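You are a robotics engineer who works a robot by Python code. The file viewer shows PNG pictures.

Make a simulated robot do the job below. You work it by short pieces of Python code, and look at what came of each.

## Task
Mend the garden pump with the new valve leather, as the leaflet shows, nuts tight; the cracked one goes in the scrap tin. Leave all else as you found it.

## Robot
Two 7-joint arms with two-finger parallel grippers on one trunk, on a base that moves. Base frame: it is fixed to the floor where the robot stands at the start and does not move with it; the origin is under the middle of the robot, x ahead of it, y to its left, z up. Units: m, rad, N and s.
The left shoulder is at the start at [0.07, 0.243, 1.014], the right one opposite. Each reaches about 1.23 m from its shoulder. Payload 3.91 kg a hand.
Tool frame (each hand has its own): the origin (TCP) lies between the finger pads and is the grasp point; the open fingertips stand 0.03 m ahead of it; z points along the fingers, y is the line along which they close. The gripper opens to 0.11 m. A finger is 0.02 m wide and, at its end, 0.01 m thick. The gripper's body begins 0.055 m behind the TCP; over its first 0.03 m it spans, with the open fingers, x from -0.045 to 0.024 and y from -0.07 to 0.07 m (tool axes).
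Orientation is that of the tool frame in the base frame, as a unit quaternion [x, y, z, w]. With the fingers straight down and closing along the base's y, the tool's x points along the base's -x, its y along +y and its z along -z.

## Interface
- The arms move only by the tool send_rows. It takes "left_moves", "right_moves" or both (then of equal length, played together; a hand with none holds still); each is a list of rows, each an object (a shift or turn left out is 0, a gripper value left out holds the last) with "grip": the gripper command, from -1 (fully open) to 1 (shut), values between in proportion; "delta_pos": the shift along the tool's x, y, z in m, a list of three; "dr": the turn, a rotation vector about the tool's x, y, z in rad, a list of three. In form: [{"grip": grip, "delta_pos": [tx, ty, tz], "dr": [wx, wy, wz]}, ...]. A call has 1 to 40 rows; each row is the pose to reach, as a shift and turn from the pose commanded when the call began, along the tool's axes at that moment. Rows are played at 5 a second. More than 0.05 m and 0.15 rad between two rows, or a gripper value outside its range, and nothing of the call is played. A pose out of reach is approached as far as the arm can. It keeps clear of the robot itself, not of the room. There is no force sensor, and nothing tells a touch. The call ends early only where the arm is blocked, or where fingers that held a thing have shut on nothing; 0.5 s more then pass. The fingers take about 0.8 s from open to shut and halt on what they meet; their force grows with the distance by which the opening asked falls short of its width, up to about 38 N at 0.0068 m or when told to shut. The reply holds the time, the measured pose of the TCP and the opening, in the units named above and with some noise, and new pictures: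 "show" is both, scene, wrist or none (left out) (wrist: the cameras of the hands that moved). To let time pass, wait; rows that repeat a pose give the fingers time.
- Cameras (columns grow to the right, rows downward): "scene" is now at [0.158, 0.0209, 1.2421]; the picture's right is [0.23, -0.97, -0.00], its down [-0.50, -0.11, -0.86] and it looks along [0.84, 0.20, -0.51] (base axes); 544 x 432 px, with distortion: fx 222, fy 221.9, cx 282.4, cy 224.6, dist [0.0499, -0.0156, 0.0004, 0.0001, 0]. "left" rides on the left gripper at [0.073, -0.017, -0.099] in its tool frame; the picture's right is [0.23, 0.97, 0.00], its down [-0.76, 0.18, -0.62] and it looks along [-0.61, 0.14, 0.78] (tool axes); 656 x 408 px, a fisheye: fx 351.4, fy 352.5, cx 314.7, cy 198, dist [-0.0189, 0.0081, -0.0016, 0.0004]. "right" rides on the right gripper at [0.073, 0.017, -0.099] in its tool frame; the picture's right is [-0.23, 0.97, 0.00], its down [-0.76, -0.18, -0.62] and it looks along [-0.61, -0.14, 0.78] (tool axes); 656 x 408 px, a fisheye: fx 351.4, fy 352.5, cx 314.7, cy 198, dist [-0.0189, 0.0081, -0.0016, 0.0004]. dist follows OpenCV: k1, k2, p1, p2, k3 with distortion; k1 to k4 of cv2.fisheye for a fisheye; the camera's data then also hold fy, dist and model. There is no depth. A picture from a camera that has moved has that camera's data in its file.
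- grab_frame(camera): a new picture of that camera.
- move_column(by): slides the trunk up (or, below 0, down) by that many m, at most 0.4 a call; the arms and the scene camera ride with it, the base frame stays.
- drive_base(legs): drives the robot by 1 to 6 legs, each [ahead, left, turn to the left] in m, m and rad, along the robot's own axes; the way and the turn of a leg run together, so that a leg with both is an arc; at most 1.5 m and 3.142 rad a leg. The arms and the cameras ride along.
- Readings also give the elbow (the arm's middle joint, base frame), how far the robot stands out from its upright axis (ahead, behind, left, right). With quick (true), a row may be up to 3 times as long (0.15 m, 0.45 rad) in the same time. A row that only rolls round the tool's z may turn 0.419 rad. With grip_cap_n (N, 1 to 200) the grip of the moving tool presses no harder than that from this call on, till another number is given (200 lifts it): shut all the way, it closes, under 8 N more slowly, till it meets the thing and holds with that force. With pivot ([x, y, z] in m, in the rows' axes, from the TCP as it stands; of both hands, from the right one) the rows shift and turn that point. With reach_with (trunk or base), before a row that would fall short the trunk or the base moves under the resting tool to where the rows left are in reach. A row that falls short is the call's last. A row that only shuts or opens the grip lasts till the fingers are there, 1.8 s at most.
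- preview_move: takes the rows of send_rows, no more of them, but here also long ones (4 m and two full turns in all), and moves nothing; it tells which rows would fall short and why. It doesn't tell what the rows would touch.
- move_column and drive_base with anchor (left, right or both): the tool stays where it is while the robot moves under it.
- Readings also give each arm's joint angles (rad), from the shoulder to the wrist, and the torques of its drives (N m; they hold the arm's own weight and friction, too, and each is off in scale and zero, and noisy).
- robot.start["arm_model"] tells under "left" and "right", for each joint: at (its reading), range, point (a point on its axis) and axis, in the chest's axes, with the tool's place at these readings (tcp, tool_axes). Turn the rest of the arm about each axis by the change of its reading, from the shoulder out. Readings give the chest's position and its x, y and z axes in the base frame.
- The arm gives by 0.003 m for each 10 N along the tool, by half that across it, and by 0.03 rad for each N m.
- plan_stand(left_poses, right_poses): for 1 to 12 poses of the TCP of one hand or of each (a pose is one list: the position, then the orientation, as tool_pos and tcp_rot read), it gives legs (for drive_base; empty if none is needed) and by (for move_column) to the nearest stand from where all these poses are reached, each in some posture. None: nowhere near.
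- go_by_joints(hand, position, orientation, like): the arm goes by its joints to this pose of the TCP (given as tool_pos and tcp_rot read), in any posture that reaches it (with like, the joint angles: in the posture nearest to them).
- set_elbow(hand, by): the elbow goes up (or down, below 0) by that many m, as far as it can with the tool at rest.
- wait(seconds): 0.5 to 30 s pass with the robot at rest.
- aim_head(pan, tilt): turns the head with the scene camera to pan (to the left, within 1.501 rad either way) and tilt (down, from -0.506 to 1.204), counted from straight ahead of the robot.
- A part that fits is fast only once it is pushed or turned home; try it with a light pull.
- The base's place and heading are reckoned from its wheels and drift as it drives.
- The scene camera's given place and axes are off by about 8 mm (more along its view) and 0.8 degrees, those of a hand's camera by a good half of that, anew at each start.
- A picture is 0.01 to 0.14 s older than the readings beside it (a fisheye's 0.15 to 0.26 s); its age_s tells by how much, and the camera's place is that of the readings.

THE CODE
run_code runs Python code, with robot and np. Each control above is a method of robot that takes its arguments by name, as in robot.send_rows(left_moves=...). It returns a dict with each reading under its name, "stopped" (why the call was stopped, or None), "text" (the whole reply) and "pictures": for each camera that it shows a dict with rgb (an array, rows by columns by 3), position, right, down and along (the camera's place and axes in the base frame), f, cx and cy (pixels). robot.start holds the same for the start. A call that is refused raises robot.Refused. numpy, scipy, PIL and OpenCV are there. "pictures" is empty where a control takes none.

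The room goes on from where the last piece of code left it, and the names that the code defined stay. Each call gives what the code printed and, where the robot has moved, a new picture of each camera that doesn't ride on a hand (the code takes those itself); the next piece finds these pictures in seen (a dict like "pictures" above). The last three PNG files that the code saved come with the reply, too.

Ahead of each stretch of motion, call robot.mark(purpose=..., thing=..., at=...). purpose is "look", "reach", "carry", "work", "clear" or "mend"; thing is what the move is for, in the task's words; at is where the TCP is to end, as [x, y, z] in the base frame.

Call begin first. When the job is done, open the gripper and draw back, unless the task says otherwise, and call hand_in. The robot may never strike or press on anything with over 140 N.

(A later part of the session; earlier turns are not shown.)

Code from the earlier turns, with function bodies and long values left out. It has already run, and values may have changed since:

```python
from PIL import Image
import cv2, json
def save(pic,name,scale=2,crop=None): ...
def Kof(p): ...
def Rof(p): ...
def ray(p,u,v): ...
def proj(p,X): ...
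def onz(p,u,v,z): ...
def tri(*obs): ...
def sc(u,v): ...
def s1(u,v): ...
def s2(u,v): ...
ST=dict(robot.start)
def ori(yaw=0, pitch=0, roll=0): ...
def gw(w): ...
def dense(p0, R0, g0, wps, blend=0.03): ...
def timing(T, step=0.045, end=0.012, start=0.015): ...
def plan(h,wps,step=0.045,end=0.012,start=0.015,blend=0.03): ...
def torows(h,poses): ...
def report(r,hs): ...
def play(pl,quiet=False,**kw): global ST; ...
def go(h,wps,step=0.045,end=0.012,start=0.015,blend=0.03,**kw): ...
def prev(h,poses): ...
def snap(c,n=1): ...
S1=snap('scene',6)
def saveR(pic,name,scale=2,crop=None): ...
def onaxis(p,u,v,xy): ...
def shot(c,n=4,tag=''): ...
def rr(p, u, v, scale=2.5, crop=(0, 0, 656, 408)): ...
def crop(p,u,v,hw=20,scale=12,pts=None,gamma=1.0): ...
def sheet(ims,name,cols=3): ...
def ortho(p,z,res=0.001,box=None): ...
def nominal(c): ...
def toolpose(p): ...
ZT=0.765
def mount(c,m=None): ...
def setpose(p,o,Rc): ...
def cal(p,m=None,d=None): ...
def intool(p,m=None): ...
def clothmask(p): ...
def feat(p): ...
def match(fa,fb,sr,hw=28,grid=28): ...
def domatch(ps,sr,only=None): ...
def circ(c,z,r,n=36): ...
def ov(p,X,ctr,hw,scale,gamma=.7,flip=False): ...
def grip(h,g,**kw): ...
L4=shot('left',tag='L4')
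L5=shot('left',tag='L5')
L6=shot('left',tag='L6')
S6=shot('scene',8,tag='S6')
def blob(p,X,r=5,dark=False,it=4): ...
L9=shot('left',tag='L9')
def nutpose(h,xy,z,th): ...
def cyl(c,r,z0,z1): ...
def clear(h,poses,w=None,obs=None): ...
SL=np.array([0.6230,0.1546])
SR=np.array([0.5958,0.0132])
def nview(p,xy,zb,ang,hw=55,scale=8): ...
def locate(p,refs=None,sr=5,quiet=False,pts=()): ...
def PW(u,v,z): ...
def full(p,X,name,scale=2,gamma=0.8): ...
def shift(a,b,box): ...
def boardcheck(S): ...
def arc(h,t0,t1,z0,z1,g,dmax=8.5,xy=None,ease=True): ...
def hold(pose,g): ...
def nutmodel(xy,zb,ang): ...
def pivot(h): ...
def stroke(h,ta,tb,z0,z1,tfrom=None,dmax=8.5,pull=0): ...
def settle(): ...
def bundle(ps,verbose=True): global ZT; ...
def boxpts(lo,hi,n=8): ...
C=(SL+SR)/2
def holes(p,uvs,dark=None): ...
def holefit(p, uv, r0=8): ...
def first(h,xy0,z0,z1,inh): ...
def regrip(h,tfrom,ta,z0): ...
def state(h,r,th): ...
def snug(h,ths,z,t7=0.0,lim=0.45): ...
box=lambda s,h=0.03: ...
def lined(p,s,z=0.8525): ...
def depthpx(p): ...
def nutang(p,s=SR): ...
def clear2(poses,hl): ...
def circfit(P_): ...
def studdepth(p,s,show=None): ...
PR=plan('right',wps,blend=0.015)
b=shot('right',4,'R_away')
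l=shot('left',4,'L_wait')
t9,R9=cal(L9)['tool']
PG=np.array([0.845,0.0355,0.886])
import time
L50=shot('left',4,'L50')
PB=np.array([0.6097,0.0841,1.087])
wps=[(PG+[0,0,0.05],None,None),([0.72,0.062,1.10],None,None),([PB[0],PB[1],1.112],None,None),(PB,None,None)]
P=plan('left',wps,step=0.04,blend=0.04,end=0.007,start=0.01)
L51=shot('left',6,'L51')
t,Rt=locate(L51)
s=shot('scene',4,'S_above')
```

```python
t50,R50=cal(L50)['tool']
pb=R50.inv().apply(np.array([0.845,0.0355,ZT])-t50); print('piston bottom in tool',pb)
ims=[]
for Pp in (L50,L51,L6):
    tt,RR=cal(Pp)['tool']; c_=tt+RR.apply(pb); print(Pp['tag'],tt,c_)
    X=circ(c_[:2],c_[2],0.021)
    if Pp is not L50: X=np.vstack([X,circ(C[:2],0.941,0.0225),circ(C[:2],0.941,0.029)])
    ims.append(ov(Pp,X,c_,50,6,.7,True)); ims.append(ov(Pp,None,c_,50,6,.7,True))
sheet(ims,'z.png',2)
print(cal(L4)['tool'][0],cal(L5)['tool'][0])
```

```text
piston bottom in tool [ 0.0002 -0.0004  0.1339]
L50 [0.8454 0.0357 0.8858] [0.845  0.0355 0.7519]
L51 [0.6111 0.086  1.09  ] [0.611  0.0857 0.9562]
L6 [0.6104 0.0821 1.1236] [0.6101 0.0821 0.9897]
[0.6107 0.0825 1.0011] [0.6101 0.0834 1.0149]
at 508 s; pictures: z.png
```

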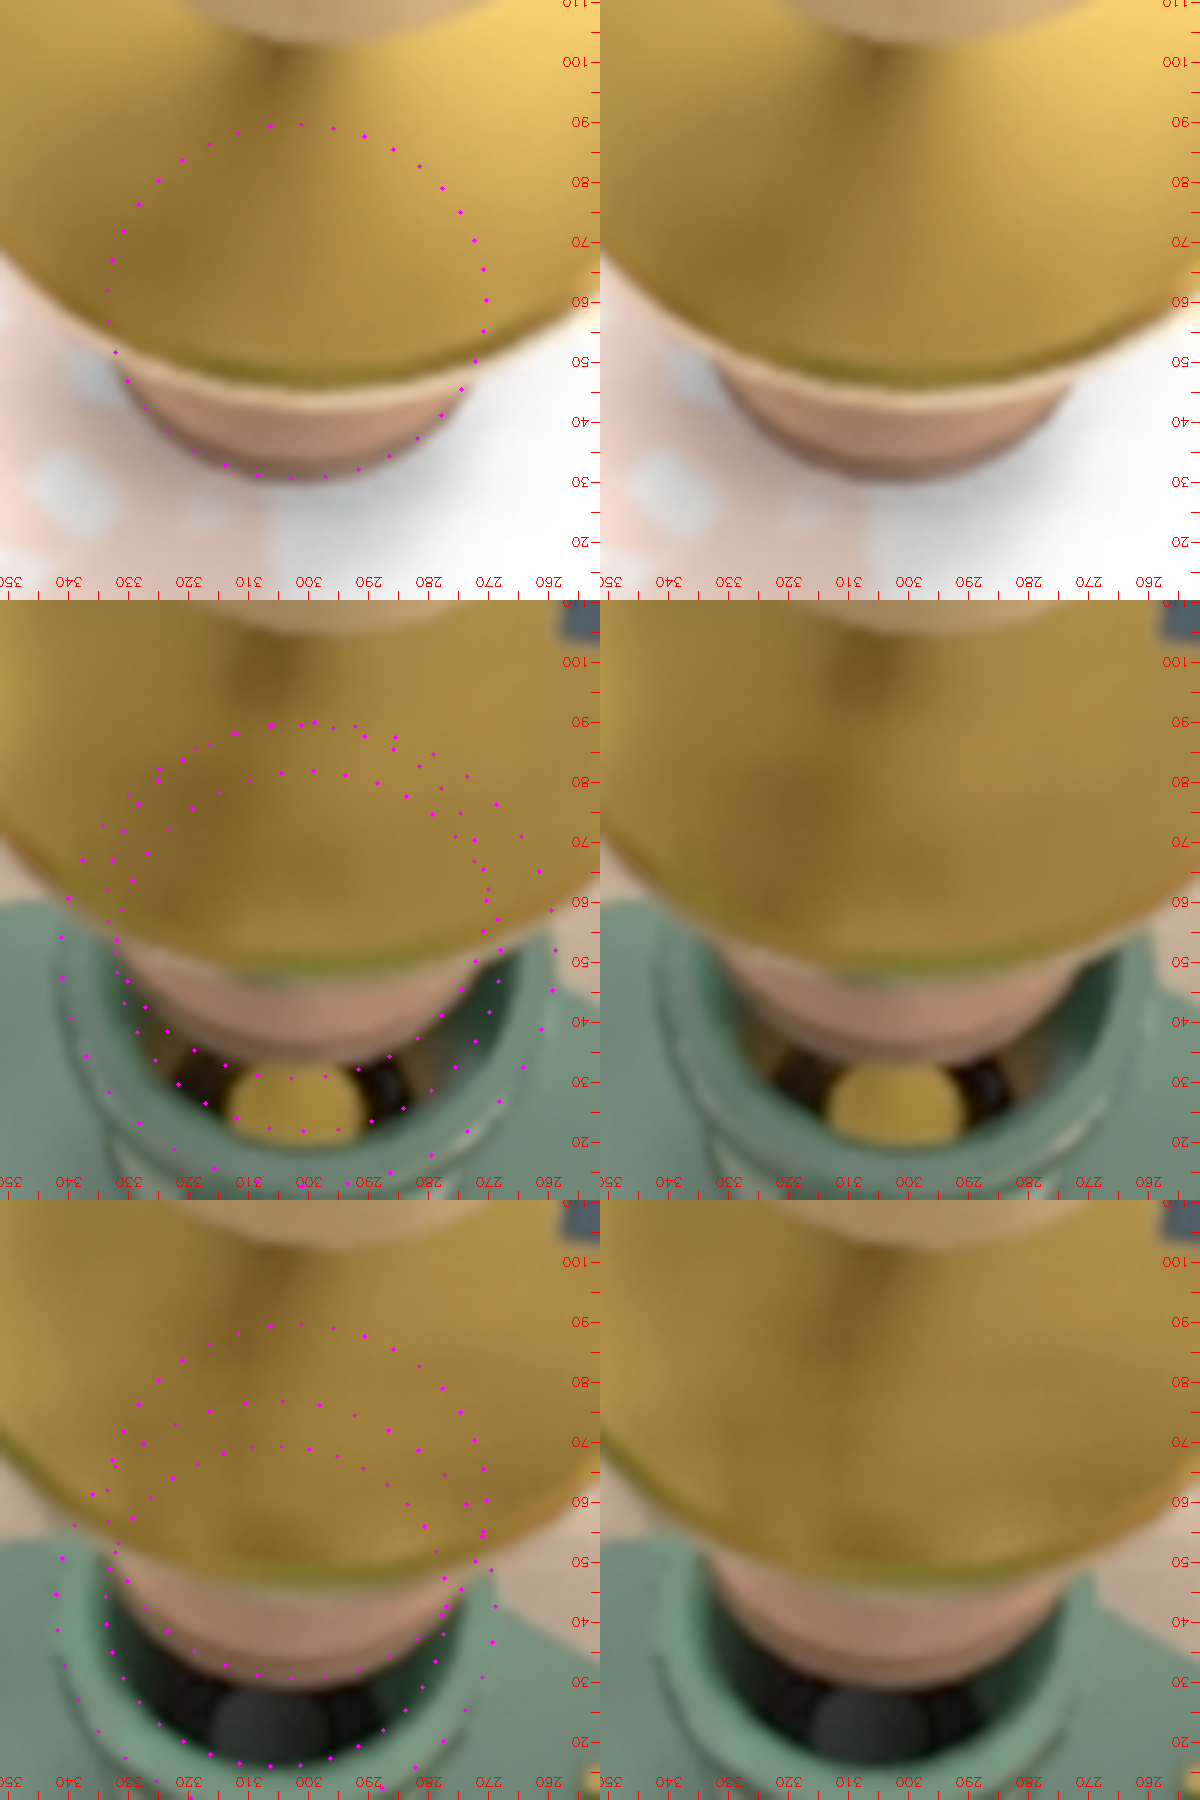

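```python
L52=shot('left',8,'L52'); t,Rt=locate(L52)
def radial(p,c0,z,angs,rs,F,sign):
    c=cal(p);out=[]
    for a_ in np.radians(angs):
        X=np.c_[c0[0]+rs*np.cos(a_),c0[1]+rs*np.sin(a_),np.full(len(rs),z)]
        uv=proj(c,X).astype(np.float32)
        v=cv2.remap(F,uv[None,:,0],uv[None,:,1],cv2.INTER_CUBIC)[0]
        v=cv2.GaussianBlur(v[None],(0,0),3)[0]
        k=np.argmax(sign*np.gradient(v)); out.append(X[k,:2])
    return np.array(out)
for Pp in (L6,L51,L52):
    im=Pp['rgb'].astype(np.float32)
    angs=np.arange(95,250,6) if Pp is not L6 else np.arange(100,240,6)
    E=radial(Pp,C,0.941,angs,np.arange(0.020,0.0275,0.0001),im[...,2],1)
    print(Pp['tag'],'bore',circfit(E*1e3), np.round(np.linalg.norm(E-C[:2],axis=1)*1e3,1))
for Pp in (L6,L50,L51,L52):
    im=Pp['rgb'].astype(np.float32); tt,RR=cal(Pp)['tool']; c_=tt+RR.apply(pb)
    E=radial(Pp,c_,c_[2],np.arange(110,232,6),np.arange(0.016,0.0245,0.0001),im[...,2],1 if Pp is L50 else -1)
    print(Pp['tag'],'piston',c_,circfit(E*1e3), np.round(np.linalg.norm(E-c_[:2],axis=1)*1e3,1))
ims=[]
for Pp in (L6,L52):
    o=ortho(cal(Pp),0.941,0.0001,box(C[:2],0.04))[0]; o=np.ascontiguousarray((255*(o/255.)**.6).astype(np.uint8))[:800,:800].copy()
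    cv2.circle(o,(400,400),240,(255,0,255),1); ims.append(o)
sheet(ims,'z.png',2)
```

```text
L52 n 87 med px 0.04 tool [0.6111 0.086  1.0901] vs cmd mm [1.4 1.9 3.1] deg [ 0.01 -0.04  0.14] | meas-cmd [1.9 1.6 1.5] cam-cmd [ 1.8  1.  -0.1]
L6 bore (array([612.0498,  83.1826]), np.float64(25.656227408883986)) [24.4 24.1 24.7 24.7 22.6 23.1 23.  22.6 22.9 22.7 22.7 23.1 23.6 23.2 23.1 23.5 23.1 23.  23.2 22.8 23.4 23.8 24.5 24.7]
L51 bore (array([608.315 ,  83.9739]), np.float64(24.453750078379986)) [24.9 24.8 24.8 24.6 23.2 23.7 23.2 24.6 23.3 23.3 23.5 25.3 25.3 25.3 25.4 25.3 25.4 24.7 25.1 23.4 23.3 23.5 24.9 24.8 24.8 24.7]
L52 bore (array([608.2802,  83.8932]), np.float64(24.48045718094654)) [25.  24.7 24.8 24.7 23.2 23.6 24.1 24.6 23.3 23.3 23.5 25.4 25.3 25.4 25.5 25.3 25.3 24.7 25.3 23.4 23.3 24.7 25.1 24.9 24.9 24.8]
L6 piston [0.6101 0.0821 0.9897] (array([609.1253,  82.7445]), np.float64(21.01077183164812)) [21.9 21.2 20.9 22.4 22.5 22.5 22.3 22.3 22.1 22.  18.7 22.  21.9 21.8 21.7 21.8 21.5 21.6 21.4 21.1 21.1]
L50 piston [0.845  0.0355 0.7519] (array([845.2879,  35.425 ]), np.float64(21.946086984534038)) [19.5 22.1 22.  21.7 21.7 21.7 21.5 21.6 21.8 21.6 21.9 21.6 21.7 21.7 21.7 21.8 21.7 21.7 21.7 21.8 21.9]
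L51 piston [0.611  0.0857 0.9562] (array([610.7745,  84.6591]), np.float64(19.781053331735002)) [20.1 19.6 18.9 18.5 17.9 17.6 17.2 20.  20.  20.  16.7 16.7 16.7 16.7 19.5 20.3 20.4 20.3 20.6 20.7 20.8]
L52 piston [0.611  0.0857 0.9562] (array([611.1549,  84.983 ]), np.float64(20.295565687543977)) [20.  19.6 19.  18.5 17.9 20.1 17.2 20.1 19.9 19.9 16.7 16.7 16.7 16.7 19.5 20.3 20.4 20.3 20.6 20.7 20.8]
at 508 s; pictures: z.png
```

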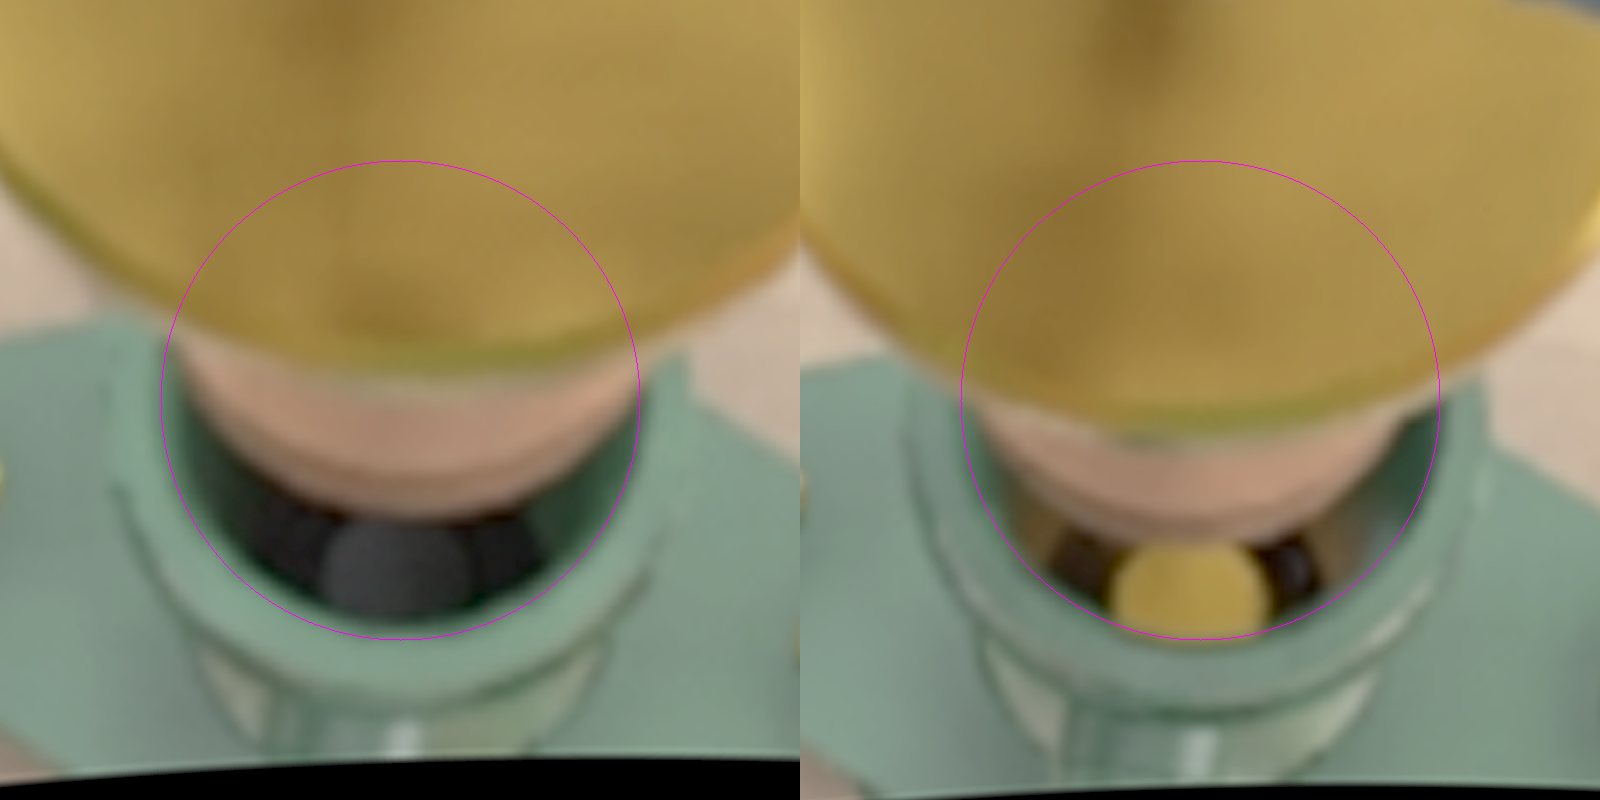

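```python
ims=[]
for Pp in (L6,L52):
    o=ortho(cal(Pp),0.828,0.0002,box(C[:2],0.1))[0]; o=np.ascontiguousarray((255*(o/255.)**.7).astype(np.uint8))[:1000,:1000].copy()
    for k in range(0,1000,50):
        cv2.line(o,(0,k),(1000,k),(255,0,255),1) if k%100==0 else None
    ims.append(o[200:750])
sheet(ims,'z.png',1)
sheet([np.array(Image.fromarray(q['rgb']).crop((255,200,355,310)).resize((900,990),Image.BICUBIC)) for q in (S6,s)],'zz.png',2)
print(S6['position'],s['position'],S6['along'],s['along'])
```

```text
[0.1569 0.0202 1.2421] [0.1572 0.0215 1.239 ] [ 0.8359  0.1996 -0.5113] [ 0.8357  0.1992 -0.5118]
at 508 s; pictures: z.png, zz.png
```

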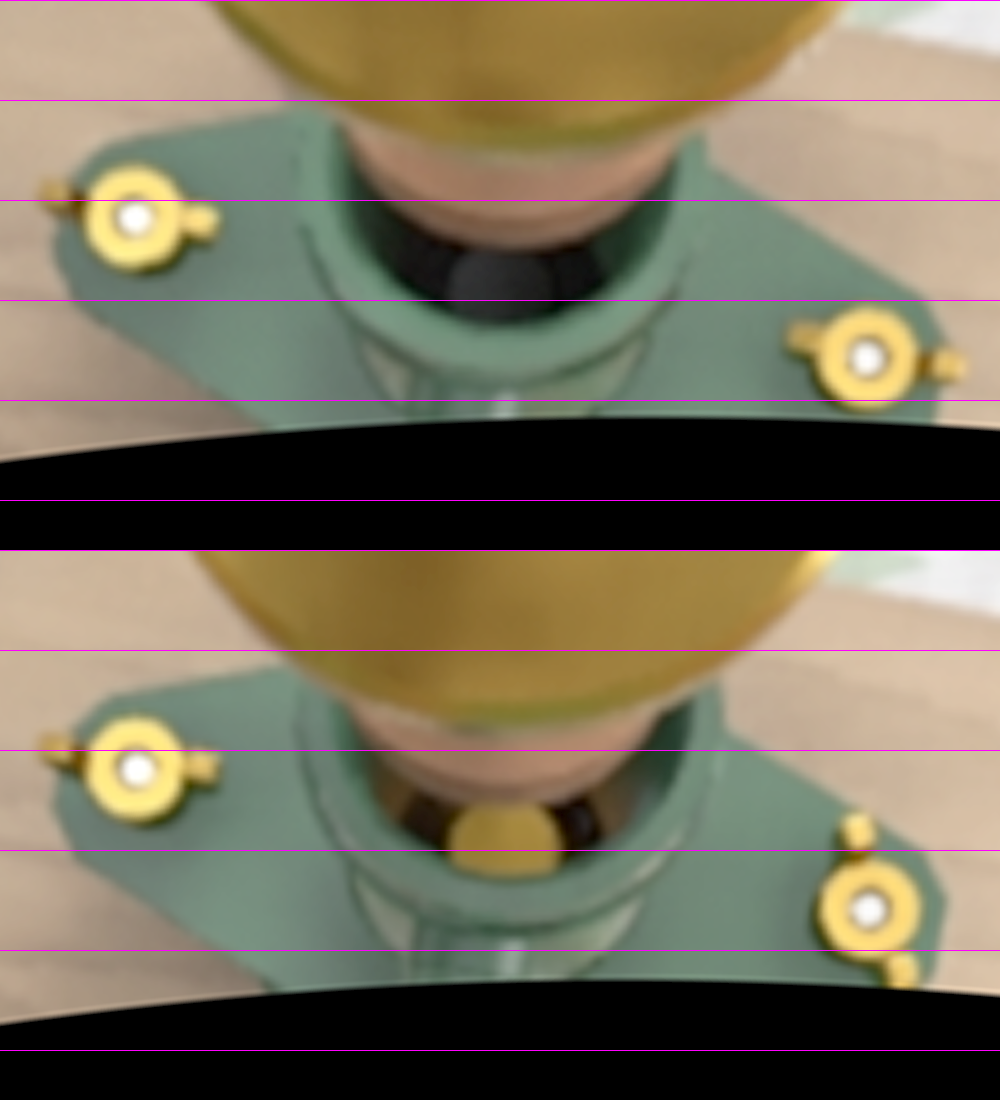

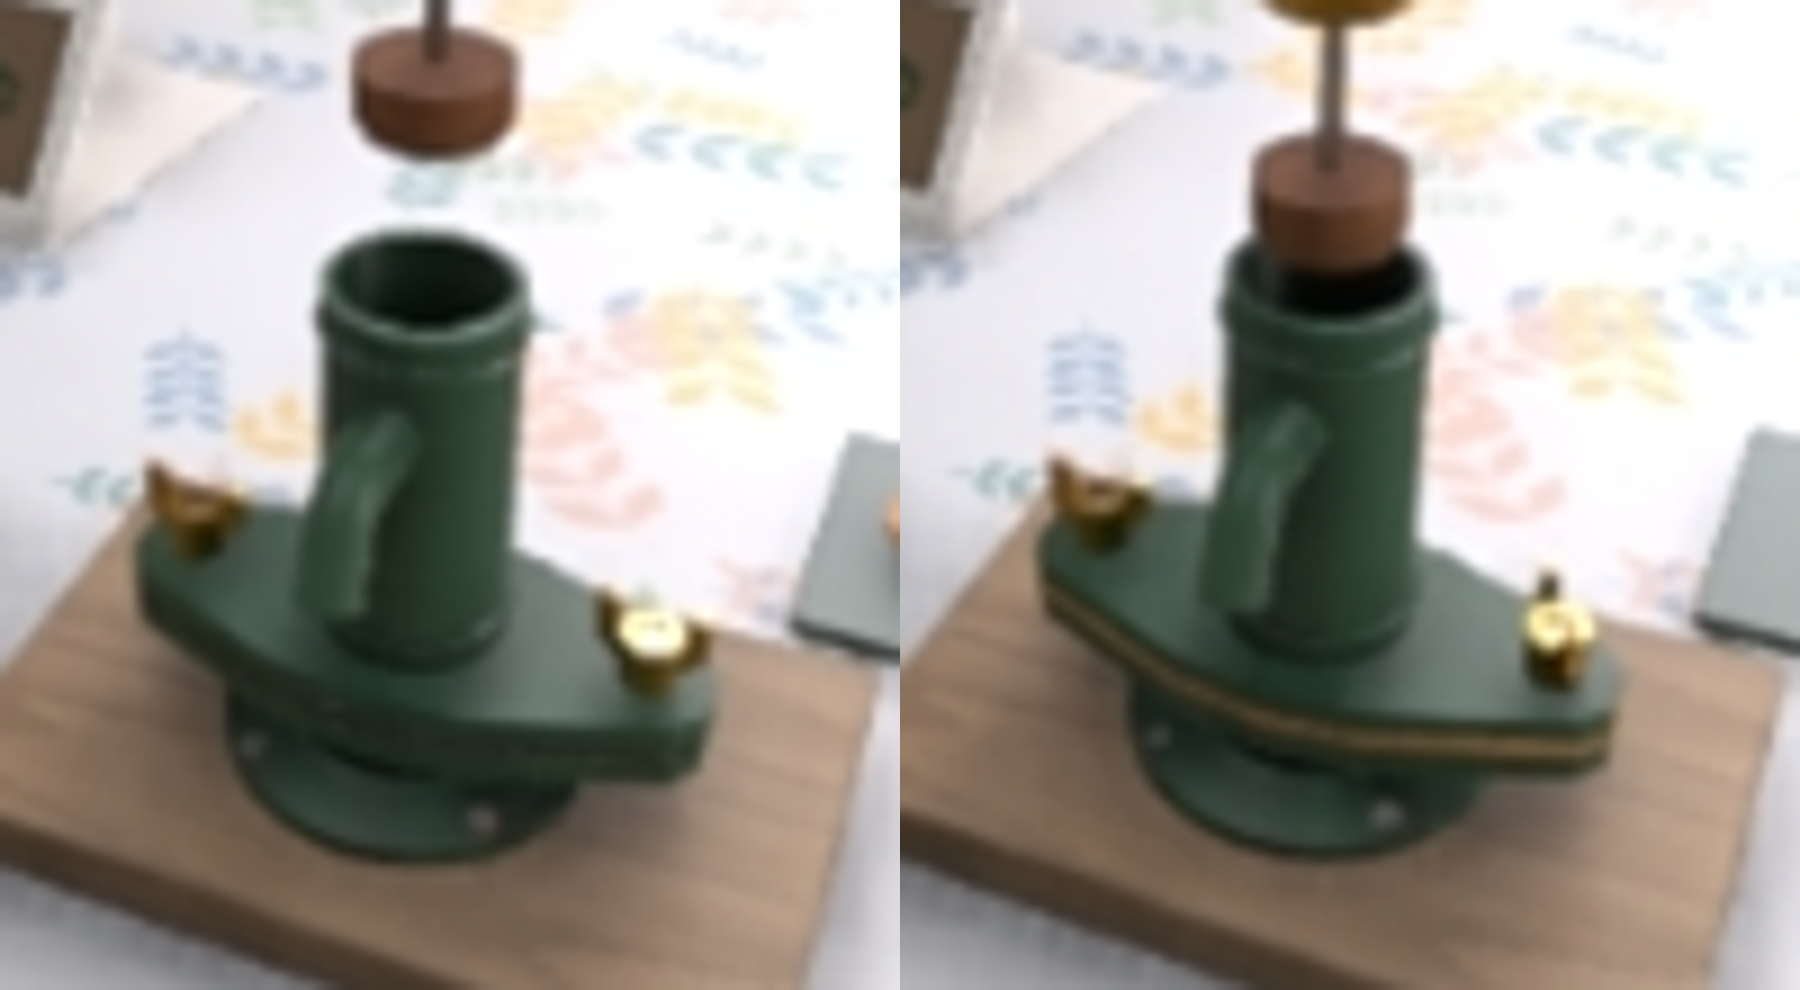

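```python
R=ori(-11)
zs=[(0.6072,0.0828,1.084),(0.6067,0.0825,1.079),(0.6067,0.0825,1.073),(0.6067,0.0825,1.066),(0.6068,0.0825,1.056),(0.6071,0.0825,1.042),(0.6075,0.0825,1.027),(0.6079,0.0826,1.014),(0.608,0.0826,1.005),(0.608,0.0826,1.000),(0.608,0.0826,0.998)]
robot.mark(purpose='carry',thing='plunger',at=[0.608,0.0826,0.998])
play({'left':[(np.array(z),R,1) for z in zs]})
time.sleep(0.3)
L53=shot('left',6,'L53'); t,Rt=locate(L53)
full(L53,None,'l.png',2)
s=shot('scene',4,'S_in')
sheet([np.array(Image.fromarray(q['rgb']).crop((255,190,355,300)).resize((900,990),Image.BICUBIC)) for q in (S1,s)],'zz.png',2)
```

```text
left pos [0.6087 0.084  0.9991] err mm [0.7 1.4 1.1] rot err deg [-0.11  0.01  0.09] w 0.0332 
   q [2.114, 0.696, -1.815, 2.105, 1.977, -1.463, 1.147] tau [38.9, -6.62, 15.79, -6.48, 0.65, -0.53, -0.53]
L53 n 313 med px 0.03 tool [0.6091 0.0835 0.9992] vs cmd mm [1.1 0.9 1.2] deg [-0.05 -0.    0.13] | meas-cmd [0.7 1.4 1.1] cam-cmd [ 1.9  0.7 -0.7]
at 510 s; pictures: scene, l.png, zz.png
```

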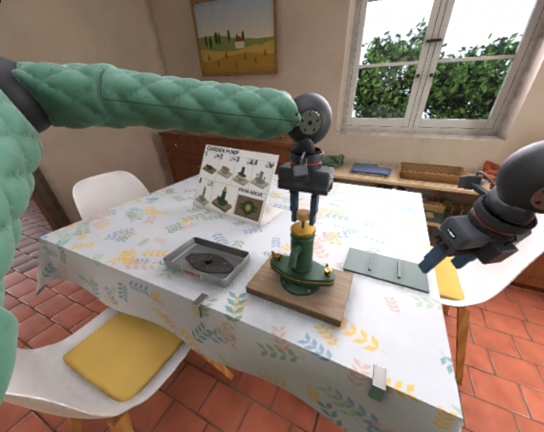

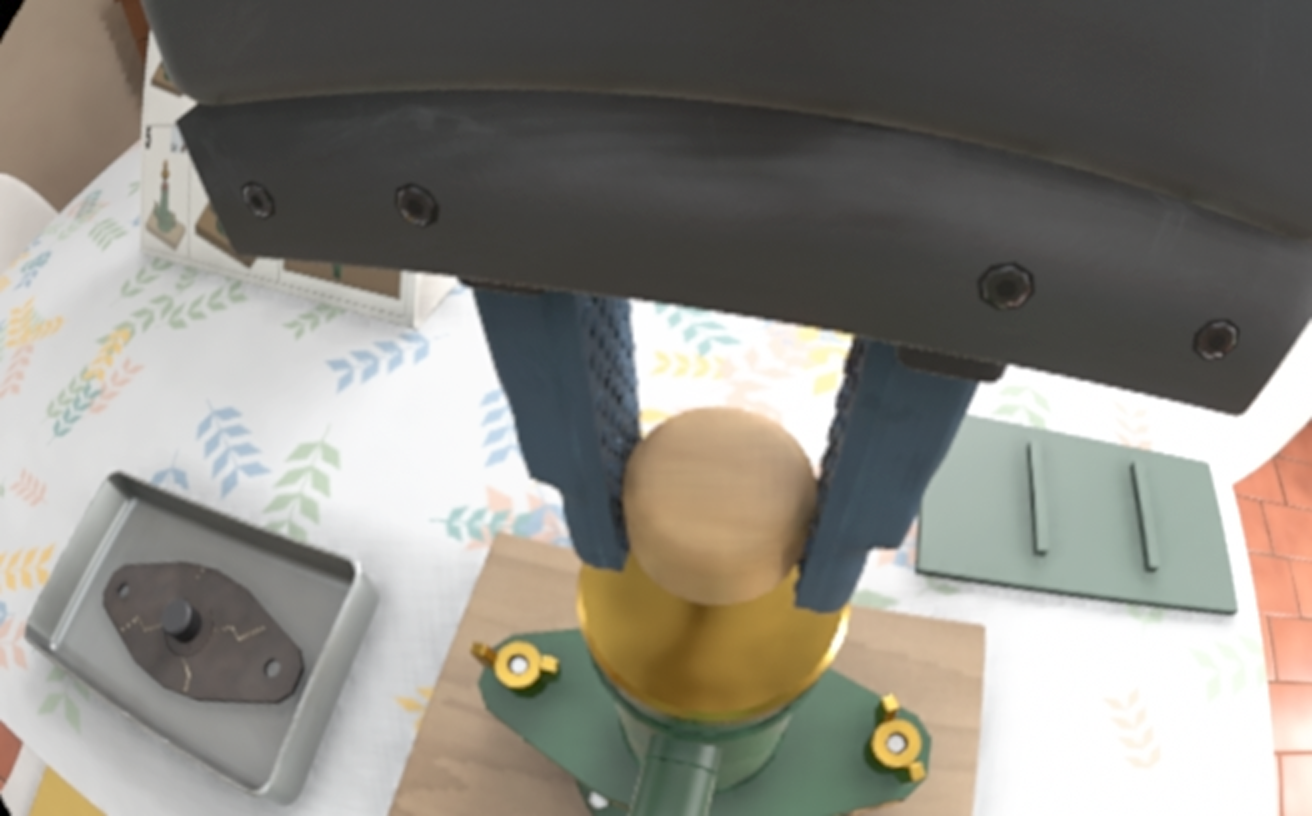

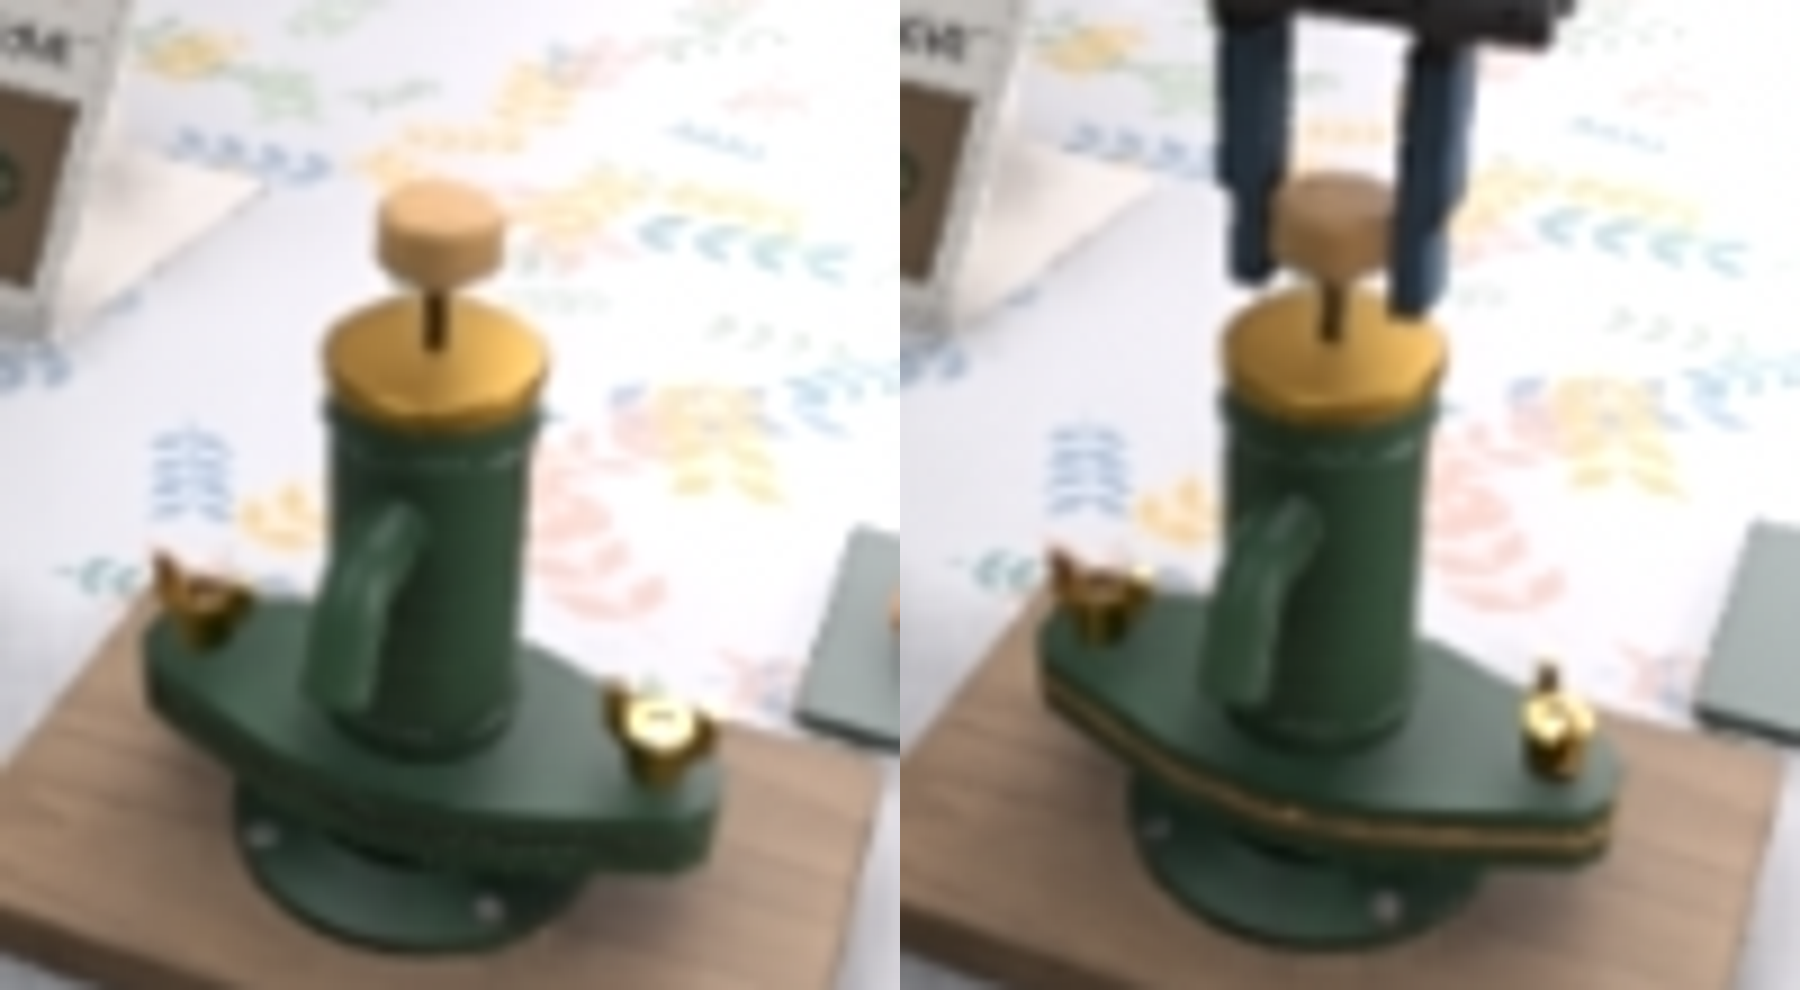

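```python
robot.mark(purpose='work',thing='plunger',at=[0.608,0.0826,0.991])
play({'left':[(np.array([0.608,0.0826,z]),R,1) for z in (0.9955,0.993,0.991)]})
time.sleep(0.3)
L54=shot('left',6,'L54'); t,Rt=locate(L54)
def knobfit(p,c0,z0):
    # fit the knob's far top edge and the cap's near edge
    im=p['rgb'].astype(np.float32)
    E=radial(p,c0,z0,np.arange(-65,46,5),np.arange(0.012,0.021,0.0001),im[...,2],1)
    return circfit(E*1e3)
for Pp in (L4,L53,L54): print(Pp['tag'],knobfit(Pp,C,0.992))
sheet([ov(Pp,np.vstack([circ(C[:2],0.992,0.0165),circ(C[:2],0.948,0.031)]),np.r_[C[:2],0.96],95,3,.8,True) for Pp in (L4,L53,L54)],'z.png',3)
```

```text
left pos [0.6088 0.0836 0.9989] err mm [0.8 1.  7.9] rot err deg [ 0.1  -0.13 -0.02] w 0.0332 
   q [2.112, 0.695, -1.815, 2.103, 1.972, -1.464, 1.147] tau [29.2, -8.32, 8.66, -2.67, 0.64, -0.51, -0.44]
L54 n 360 med px 0.03 tool [0.6092 0.0828 0.9971] vs cmd mm [1.2 0.2 6.1] deg [ 0.16 -0.05  0.09] | meas-cmd [0.8 1.  7.9] cam-cmd [2.5 0.3 5.2]
L4 (array([609.3711,  84.0077]), np.float64(16.333525276112983))
L53 (array([610.3589,  83.5621]), np.float64(16.47698895428523))
L54 (array([609.0037,  82.9453]), np.float64(16.219988461104666))
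at 511 s; pictures: scene, z.png
```

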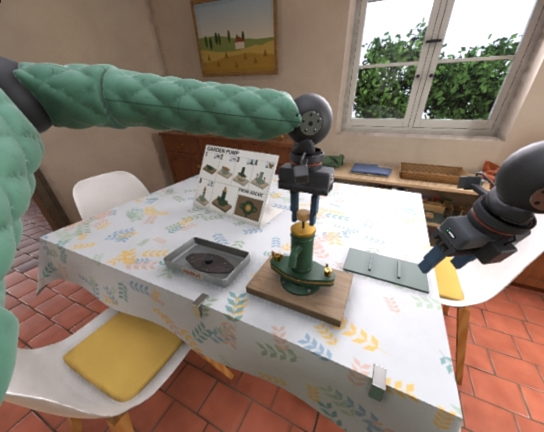

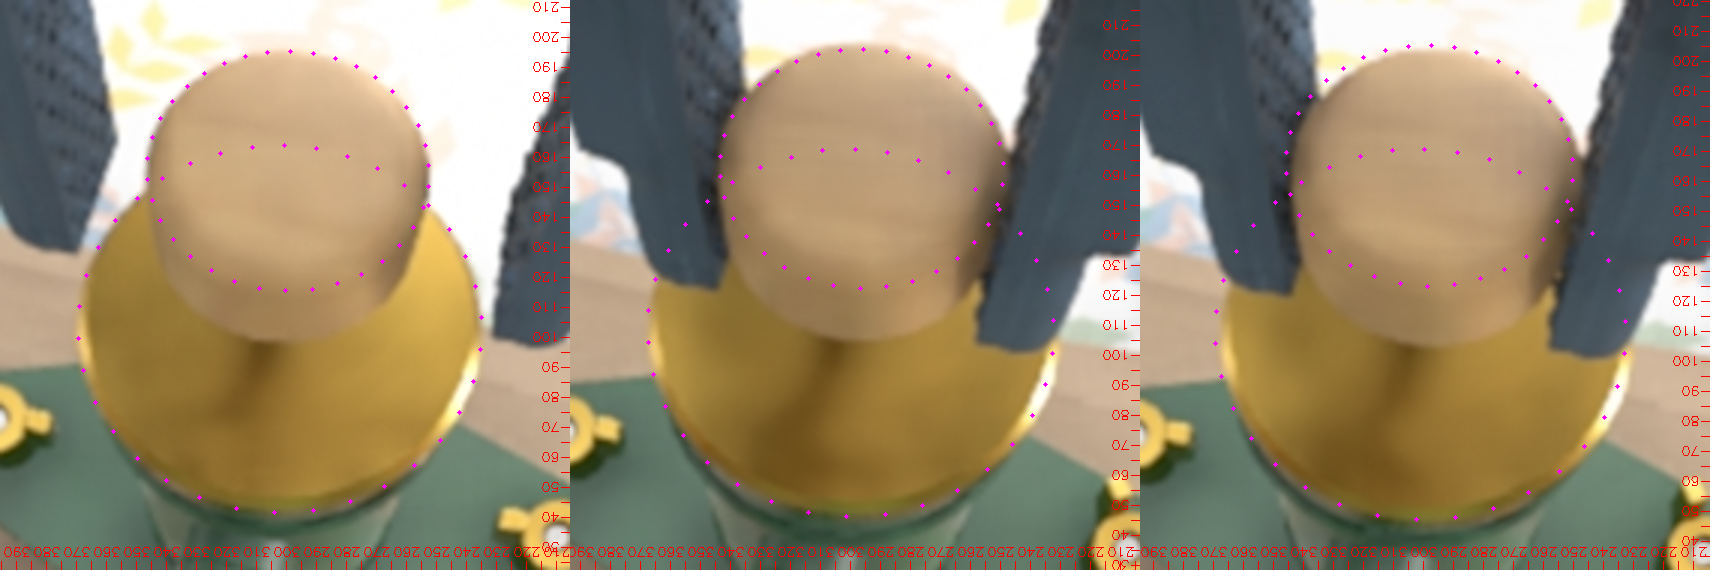

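```python
robot.mark(purpose='work',thing='plunger',at=[0.608,0.0828,0.9995])
play({'left':[(np.array([0.608,0.0828,z]),R,1) for z in (0.996,0.999,0.9995)]})
time.sleep(0.3)
L55=shot('left',6,'L55'); t,Rt=locate(L55)
for Pp in (L4,L53,L54,L55): print(Pp['tag'],knobfit(Pp,C,0.992))
sheet([ov(Pp,np.vstack([circ(C[:2],0.992,0.0165),circ(C[:2],0.948,0.031)]),np.r_[C[:2],0.96],95,3,.8,True) for Pp in (L4,L54,L55)],'z.png',3)
```

```text
left pos [0.6091 0.0829 0.9999] err mm [1.1 0.1 0.4] rot err deg [ 0.    0.   -0.02] w 0.0332 
   q [2.112, 0.695, -1.81, 2.103, 1.977, -1.468, 1.147] tau [40.28, -6.34, 17.75, -9.04, 0.45, -0.81, -0.42]
L55 n 346 med px 0.03 tool [0.6093 0.0829 0.9985] vs cmd mm [ 1.3  0.1 -1. ] deg [-0.03  0.08  0.11] | meas-cmd [1.1 0.1 0.4] cam-cmd [ 1.1  1.7 -1.5]
L4 (array([609.3711,  84.0077]), np.float64(16.333525276112983))
L53 (array([610.3589,  83.5621]), np.float64(16.47698895428523))
L54 (array([609.0037,  82.9453]), np.float64(16.219988461104666))
L55 (array([610.1328,  83.0172]), np.float64(16.332530958834354))
at 512 s; pictures: scene, z.png
```

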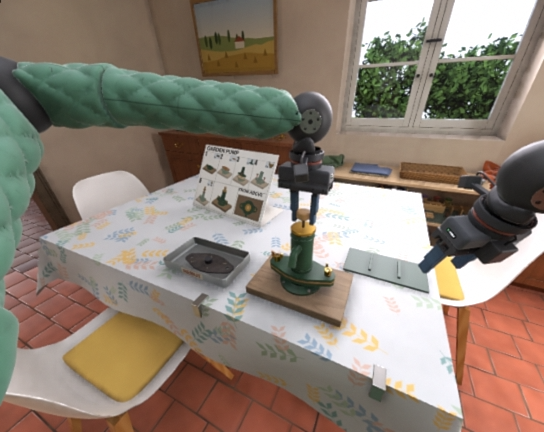

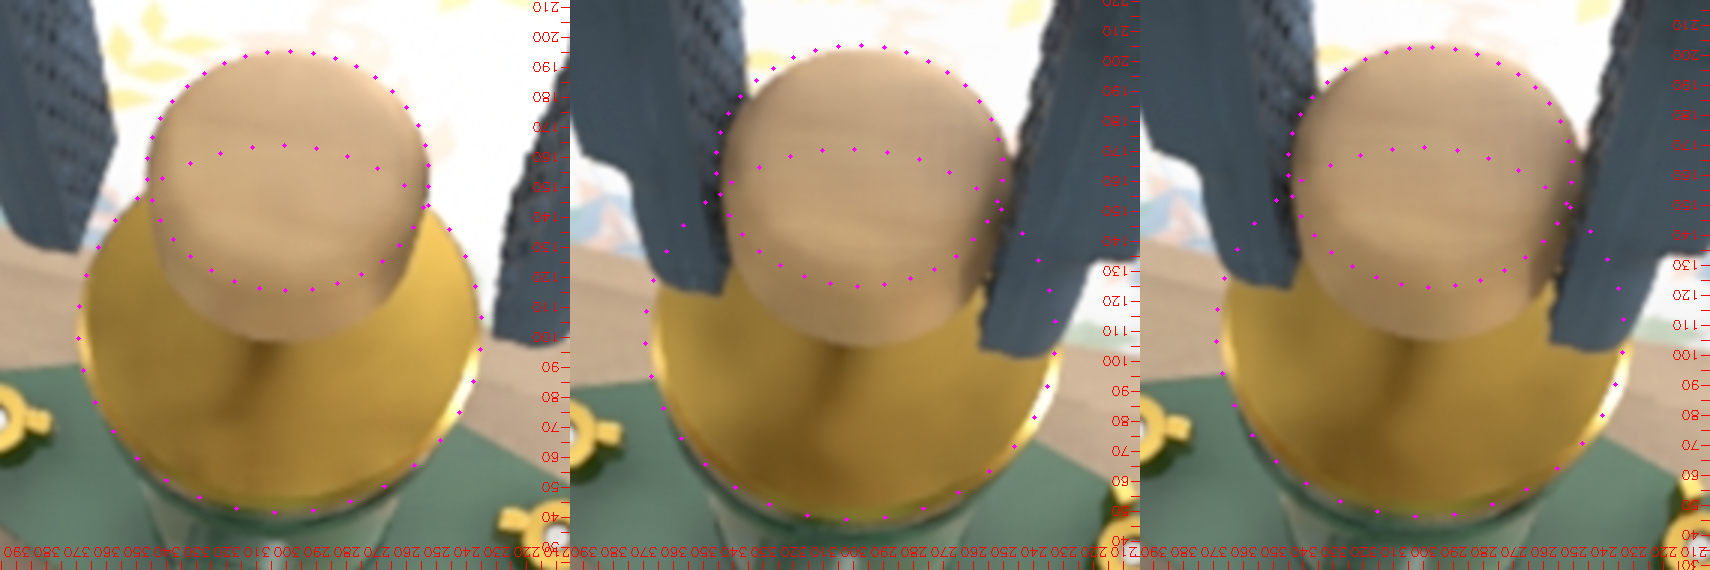

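```python
robot.mark(purpose='work',thing='plunger',at=[0.608,0.0828,1.0015])
play({'left':[(np.array([0.608,0.0828,z]),R,1) for z in (1.001,1.0015)]})
time.sleep(0.3)
L56=shot('left',6,'L56'); t,Rt=locate(L56)
for Pp in (L4,L53,L54,L55,L56): print(Pp['tag'],knobfit(Pp,C,0.992))
```

```text
left pos [0.6087 0.0836 1.0025] err mm [0.7 0.8 1. ] rot err deg [-0.11  0.01  0.1 ] w 0.0332 
   q [2.115, 0.696, -1.806, 2.101, 1.981, -1.471, 1.147] tau [39.46, -7.27, 17.0, -6.69, 0.51, -0.84, -0.38]
L56 n 384 med px 0.03 tool [0.6087 0.0832 1.0011] vs cmd mm [ 0.7  0.4 -0.4] deg [0.02 0.03 0.11] | meas-cmd [0.7 0.8 1. ] cam-cmd [ 0.3  0.4 -0.4]
L4 (array([609.3711,  84.0077]), np.float64(16.333525276112983))
L53 (array([610.3589,  83.5621]), np.float64(16.47698895428523))
L54 (array([609.0037,  82.9453]), np.float64(16.219988461104666))
L55 (array([610.1328,  83.0172]), np.float64(16.332530958834354))
L56 (array([611.0999,  83.2907]), np.float64(16.872915127738498))
at 513 s; pictures: scene
```

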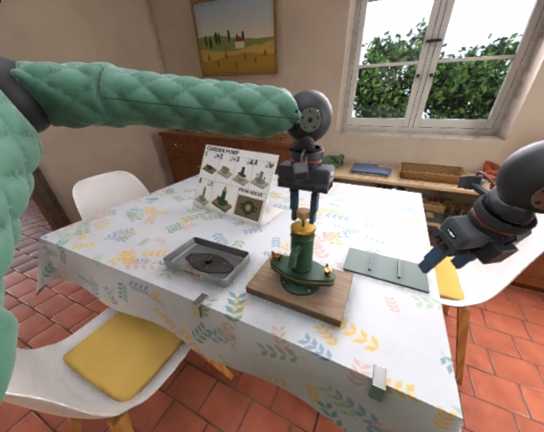

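```python
robot.mark(purpose='work',thing='plunger',at=[0.6082,0.0833,0.989])
play({'left':[(np.array([0.6082,0.0833,z]),R,1) for z in (1.010,1.020,1.024,1.016,1.006,0.999,0.995,0.992,0.989)]})
time.sleep(0.3)
L57=shot('left',6,'L57'); t,Rt=locate(L57)
for Pp in (L4,L54,L57): print(Pp['tag'],knobfit(Pp,C,0.992))
sheet([ov(Pp,np.vstack([circ(C[:2],0.992,0.0165),circ(C[:2],0.948,0.031)]),np.r_[C[:2],0.96],95,3,.8,True) for Pp in (L4,L54,L57)],'z.png',3)
```

```text
left pos [0.6076 0.0849 0.9985] err mm [-0.6  1.6  9.5] rot err deg [-0.13 -0.1   0.09] w 0.0332 
   q [2.108, 0.698, -1.812, 2.105, 1.972, -1.464, 1.147] tau [24.86, -10.17, 4.73, -2.49, 0.52, -0.38, -0.35]
L57 n 354 med px 0.03 tool [0.6085 0.0837 0.997 ] vs cmd mm [0.3 0.4 8. ] deg [-0.07 -0.09  0.11] | meas-cmd [-0.6  1.6  9.5] cam-cmd [1.2 0.5 7.2]
L4 (array([609.3711,  84.0077]), np.float64(16.333525276112983))
L54 (array([609.0037,  82.9453]), np.float64(16.219988461104666))
L57 (array([608.1192,  83.821 ]), np.float64(16.318643222179297))
at 515 s; pictures: scene, z.png
```

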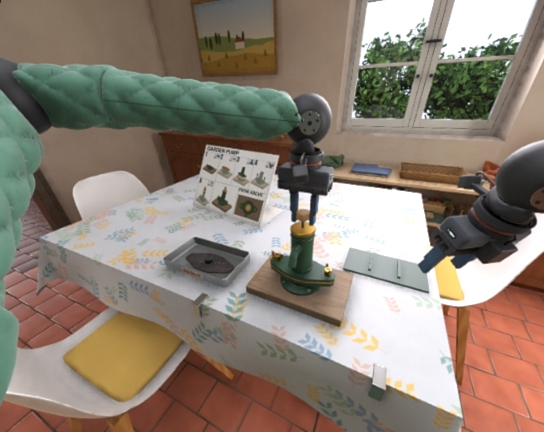

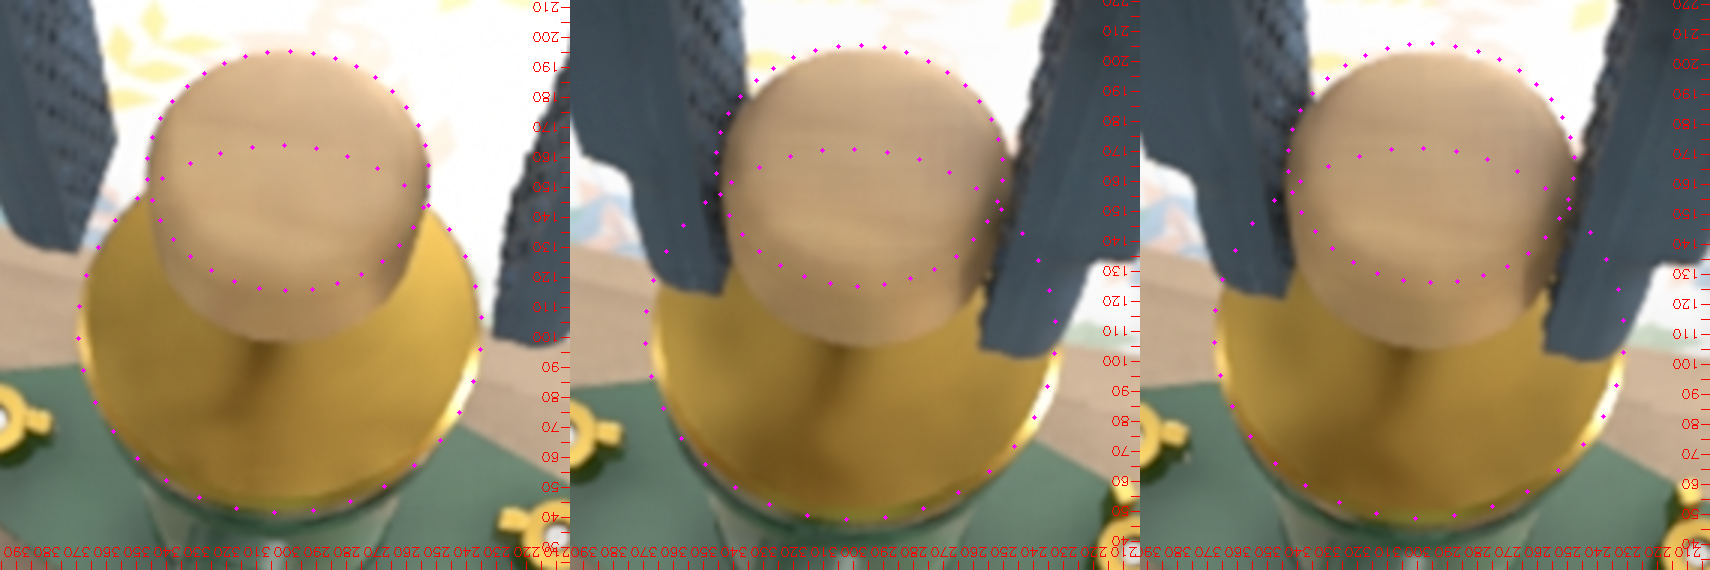

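```python
robot.mark(purpose='clear',thing='plunger',at=[0.6084,0.0833,0.996])
pp=np.array([0.6084,0.0833,0.996])
play({'left':[(pp,R,1),(pp,R,gw(0.06))]})
time.sleep(0.3)
L58=shot('left',8,'L58'); t,Rt=locate(L58)
for Pp in (L4,L58): 
    print(Pp['tag'],knobfit(Pp,C,0.992))
    for S_ in (SL,SR):
        try: print('   depth',studdepth(Pp,S_))
        except Exception as e: print(e)
sheet([ov(Pp,np.vstack([circ(C[:2],0.992,0.0165),circ(C[:2],0.948,0.031)]),np.r_[C[:2],0.96],135,3,.8,True) for Pp in (L4,L58)],'z.png',2)
full(L58,None,'l.png',2)
```

```text
left pos [0.6087 0.084  0.9974] err mm [0.3 0.7 1.4] rot err deg [-0.02 -0.23  0.09] w 0.0602 
   q [2.108, 0.7, -1.812, 2.107, 1.97, -1.466, 1.147] tau [37.05, -6.16, 13.7, -5.42, 0.32, -0.71, -0.35]
L58 n 317 med px 0.03 tool [0.6098 0.0847 0.9938] vs cmd mm [ 1.4  1.4 -2.2] deg [-0.05 -0.03  0.09] | meas-cmd [0.3 0.7 1.4] cam-cmd [ 0.4  0.6 -1.5]
L4 (array([609.3711,  84.0077]), np.float64(16.333525276112983))
   depth (2.53, 0.02, 0.41)
   depth (2.88, -0.16, 0.35)
L58 (array([608.1148,  83.9779]), np.float64(16.24765070628047))
   depth (2.65, 0.07, 0.42)
   depth (1.88, 0.02, 0.37)
at 516 s; pictures: scene, z.png, l.png
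```

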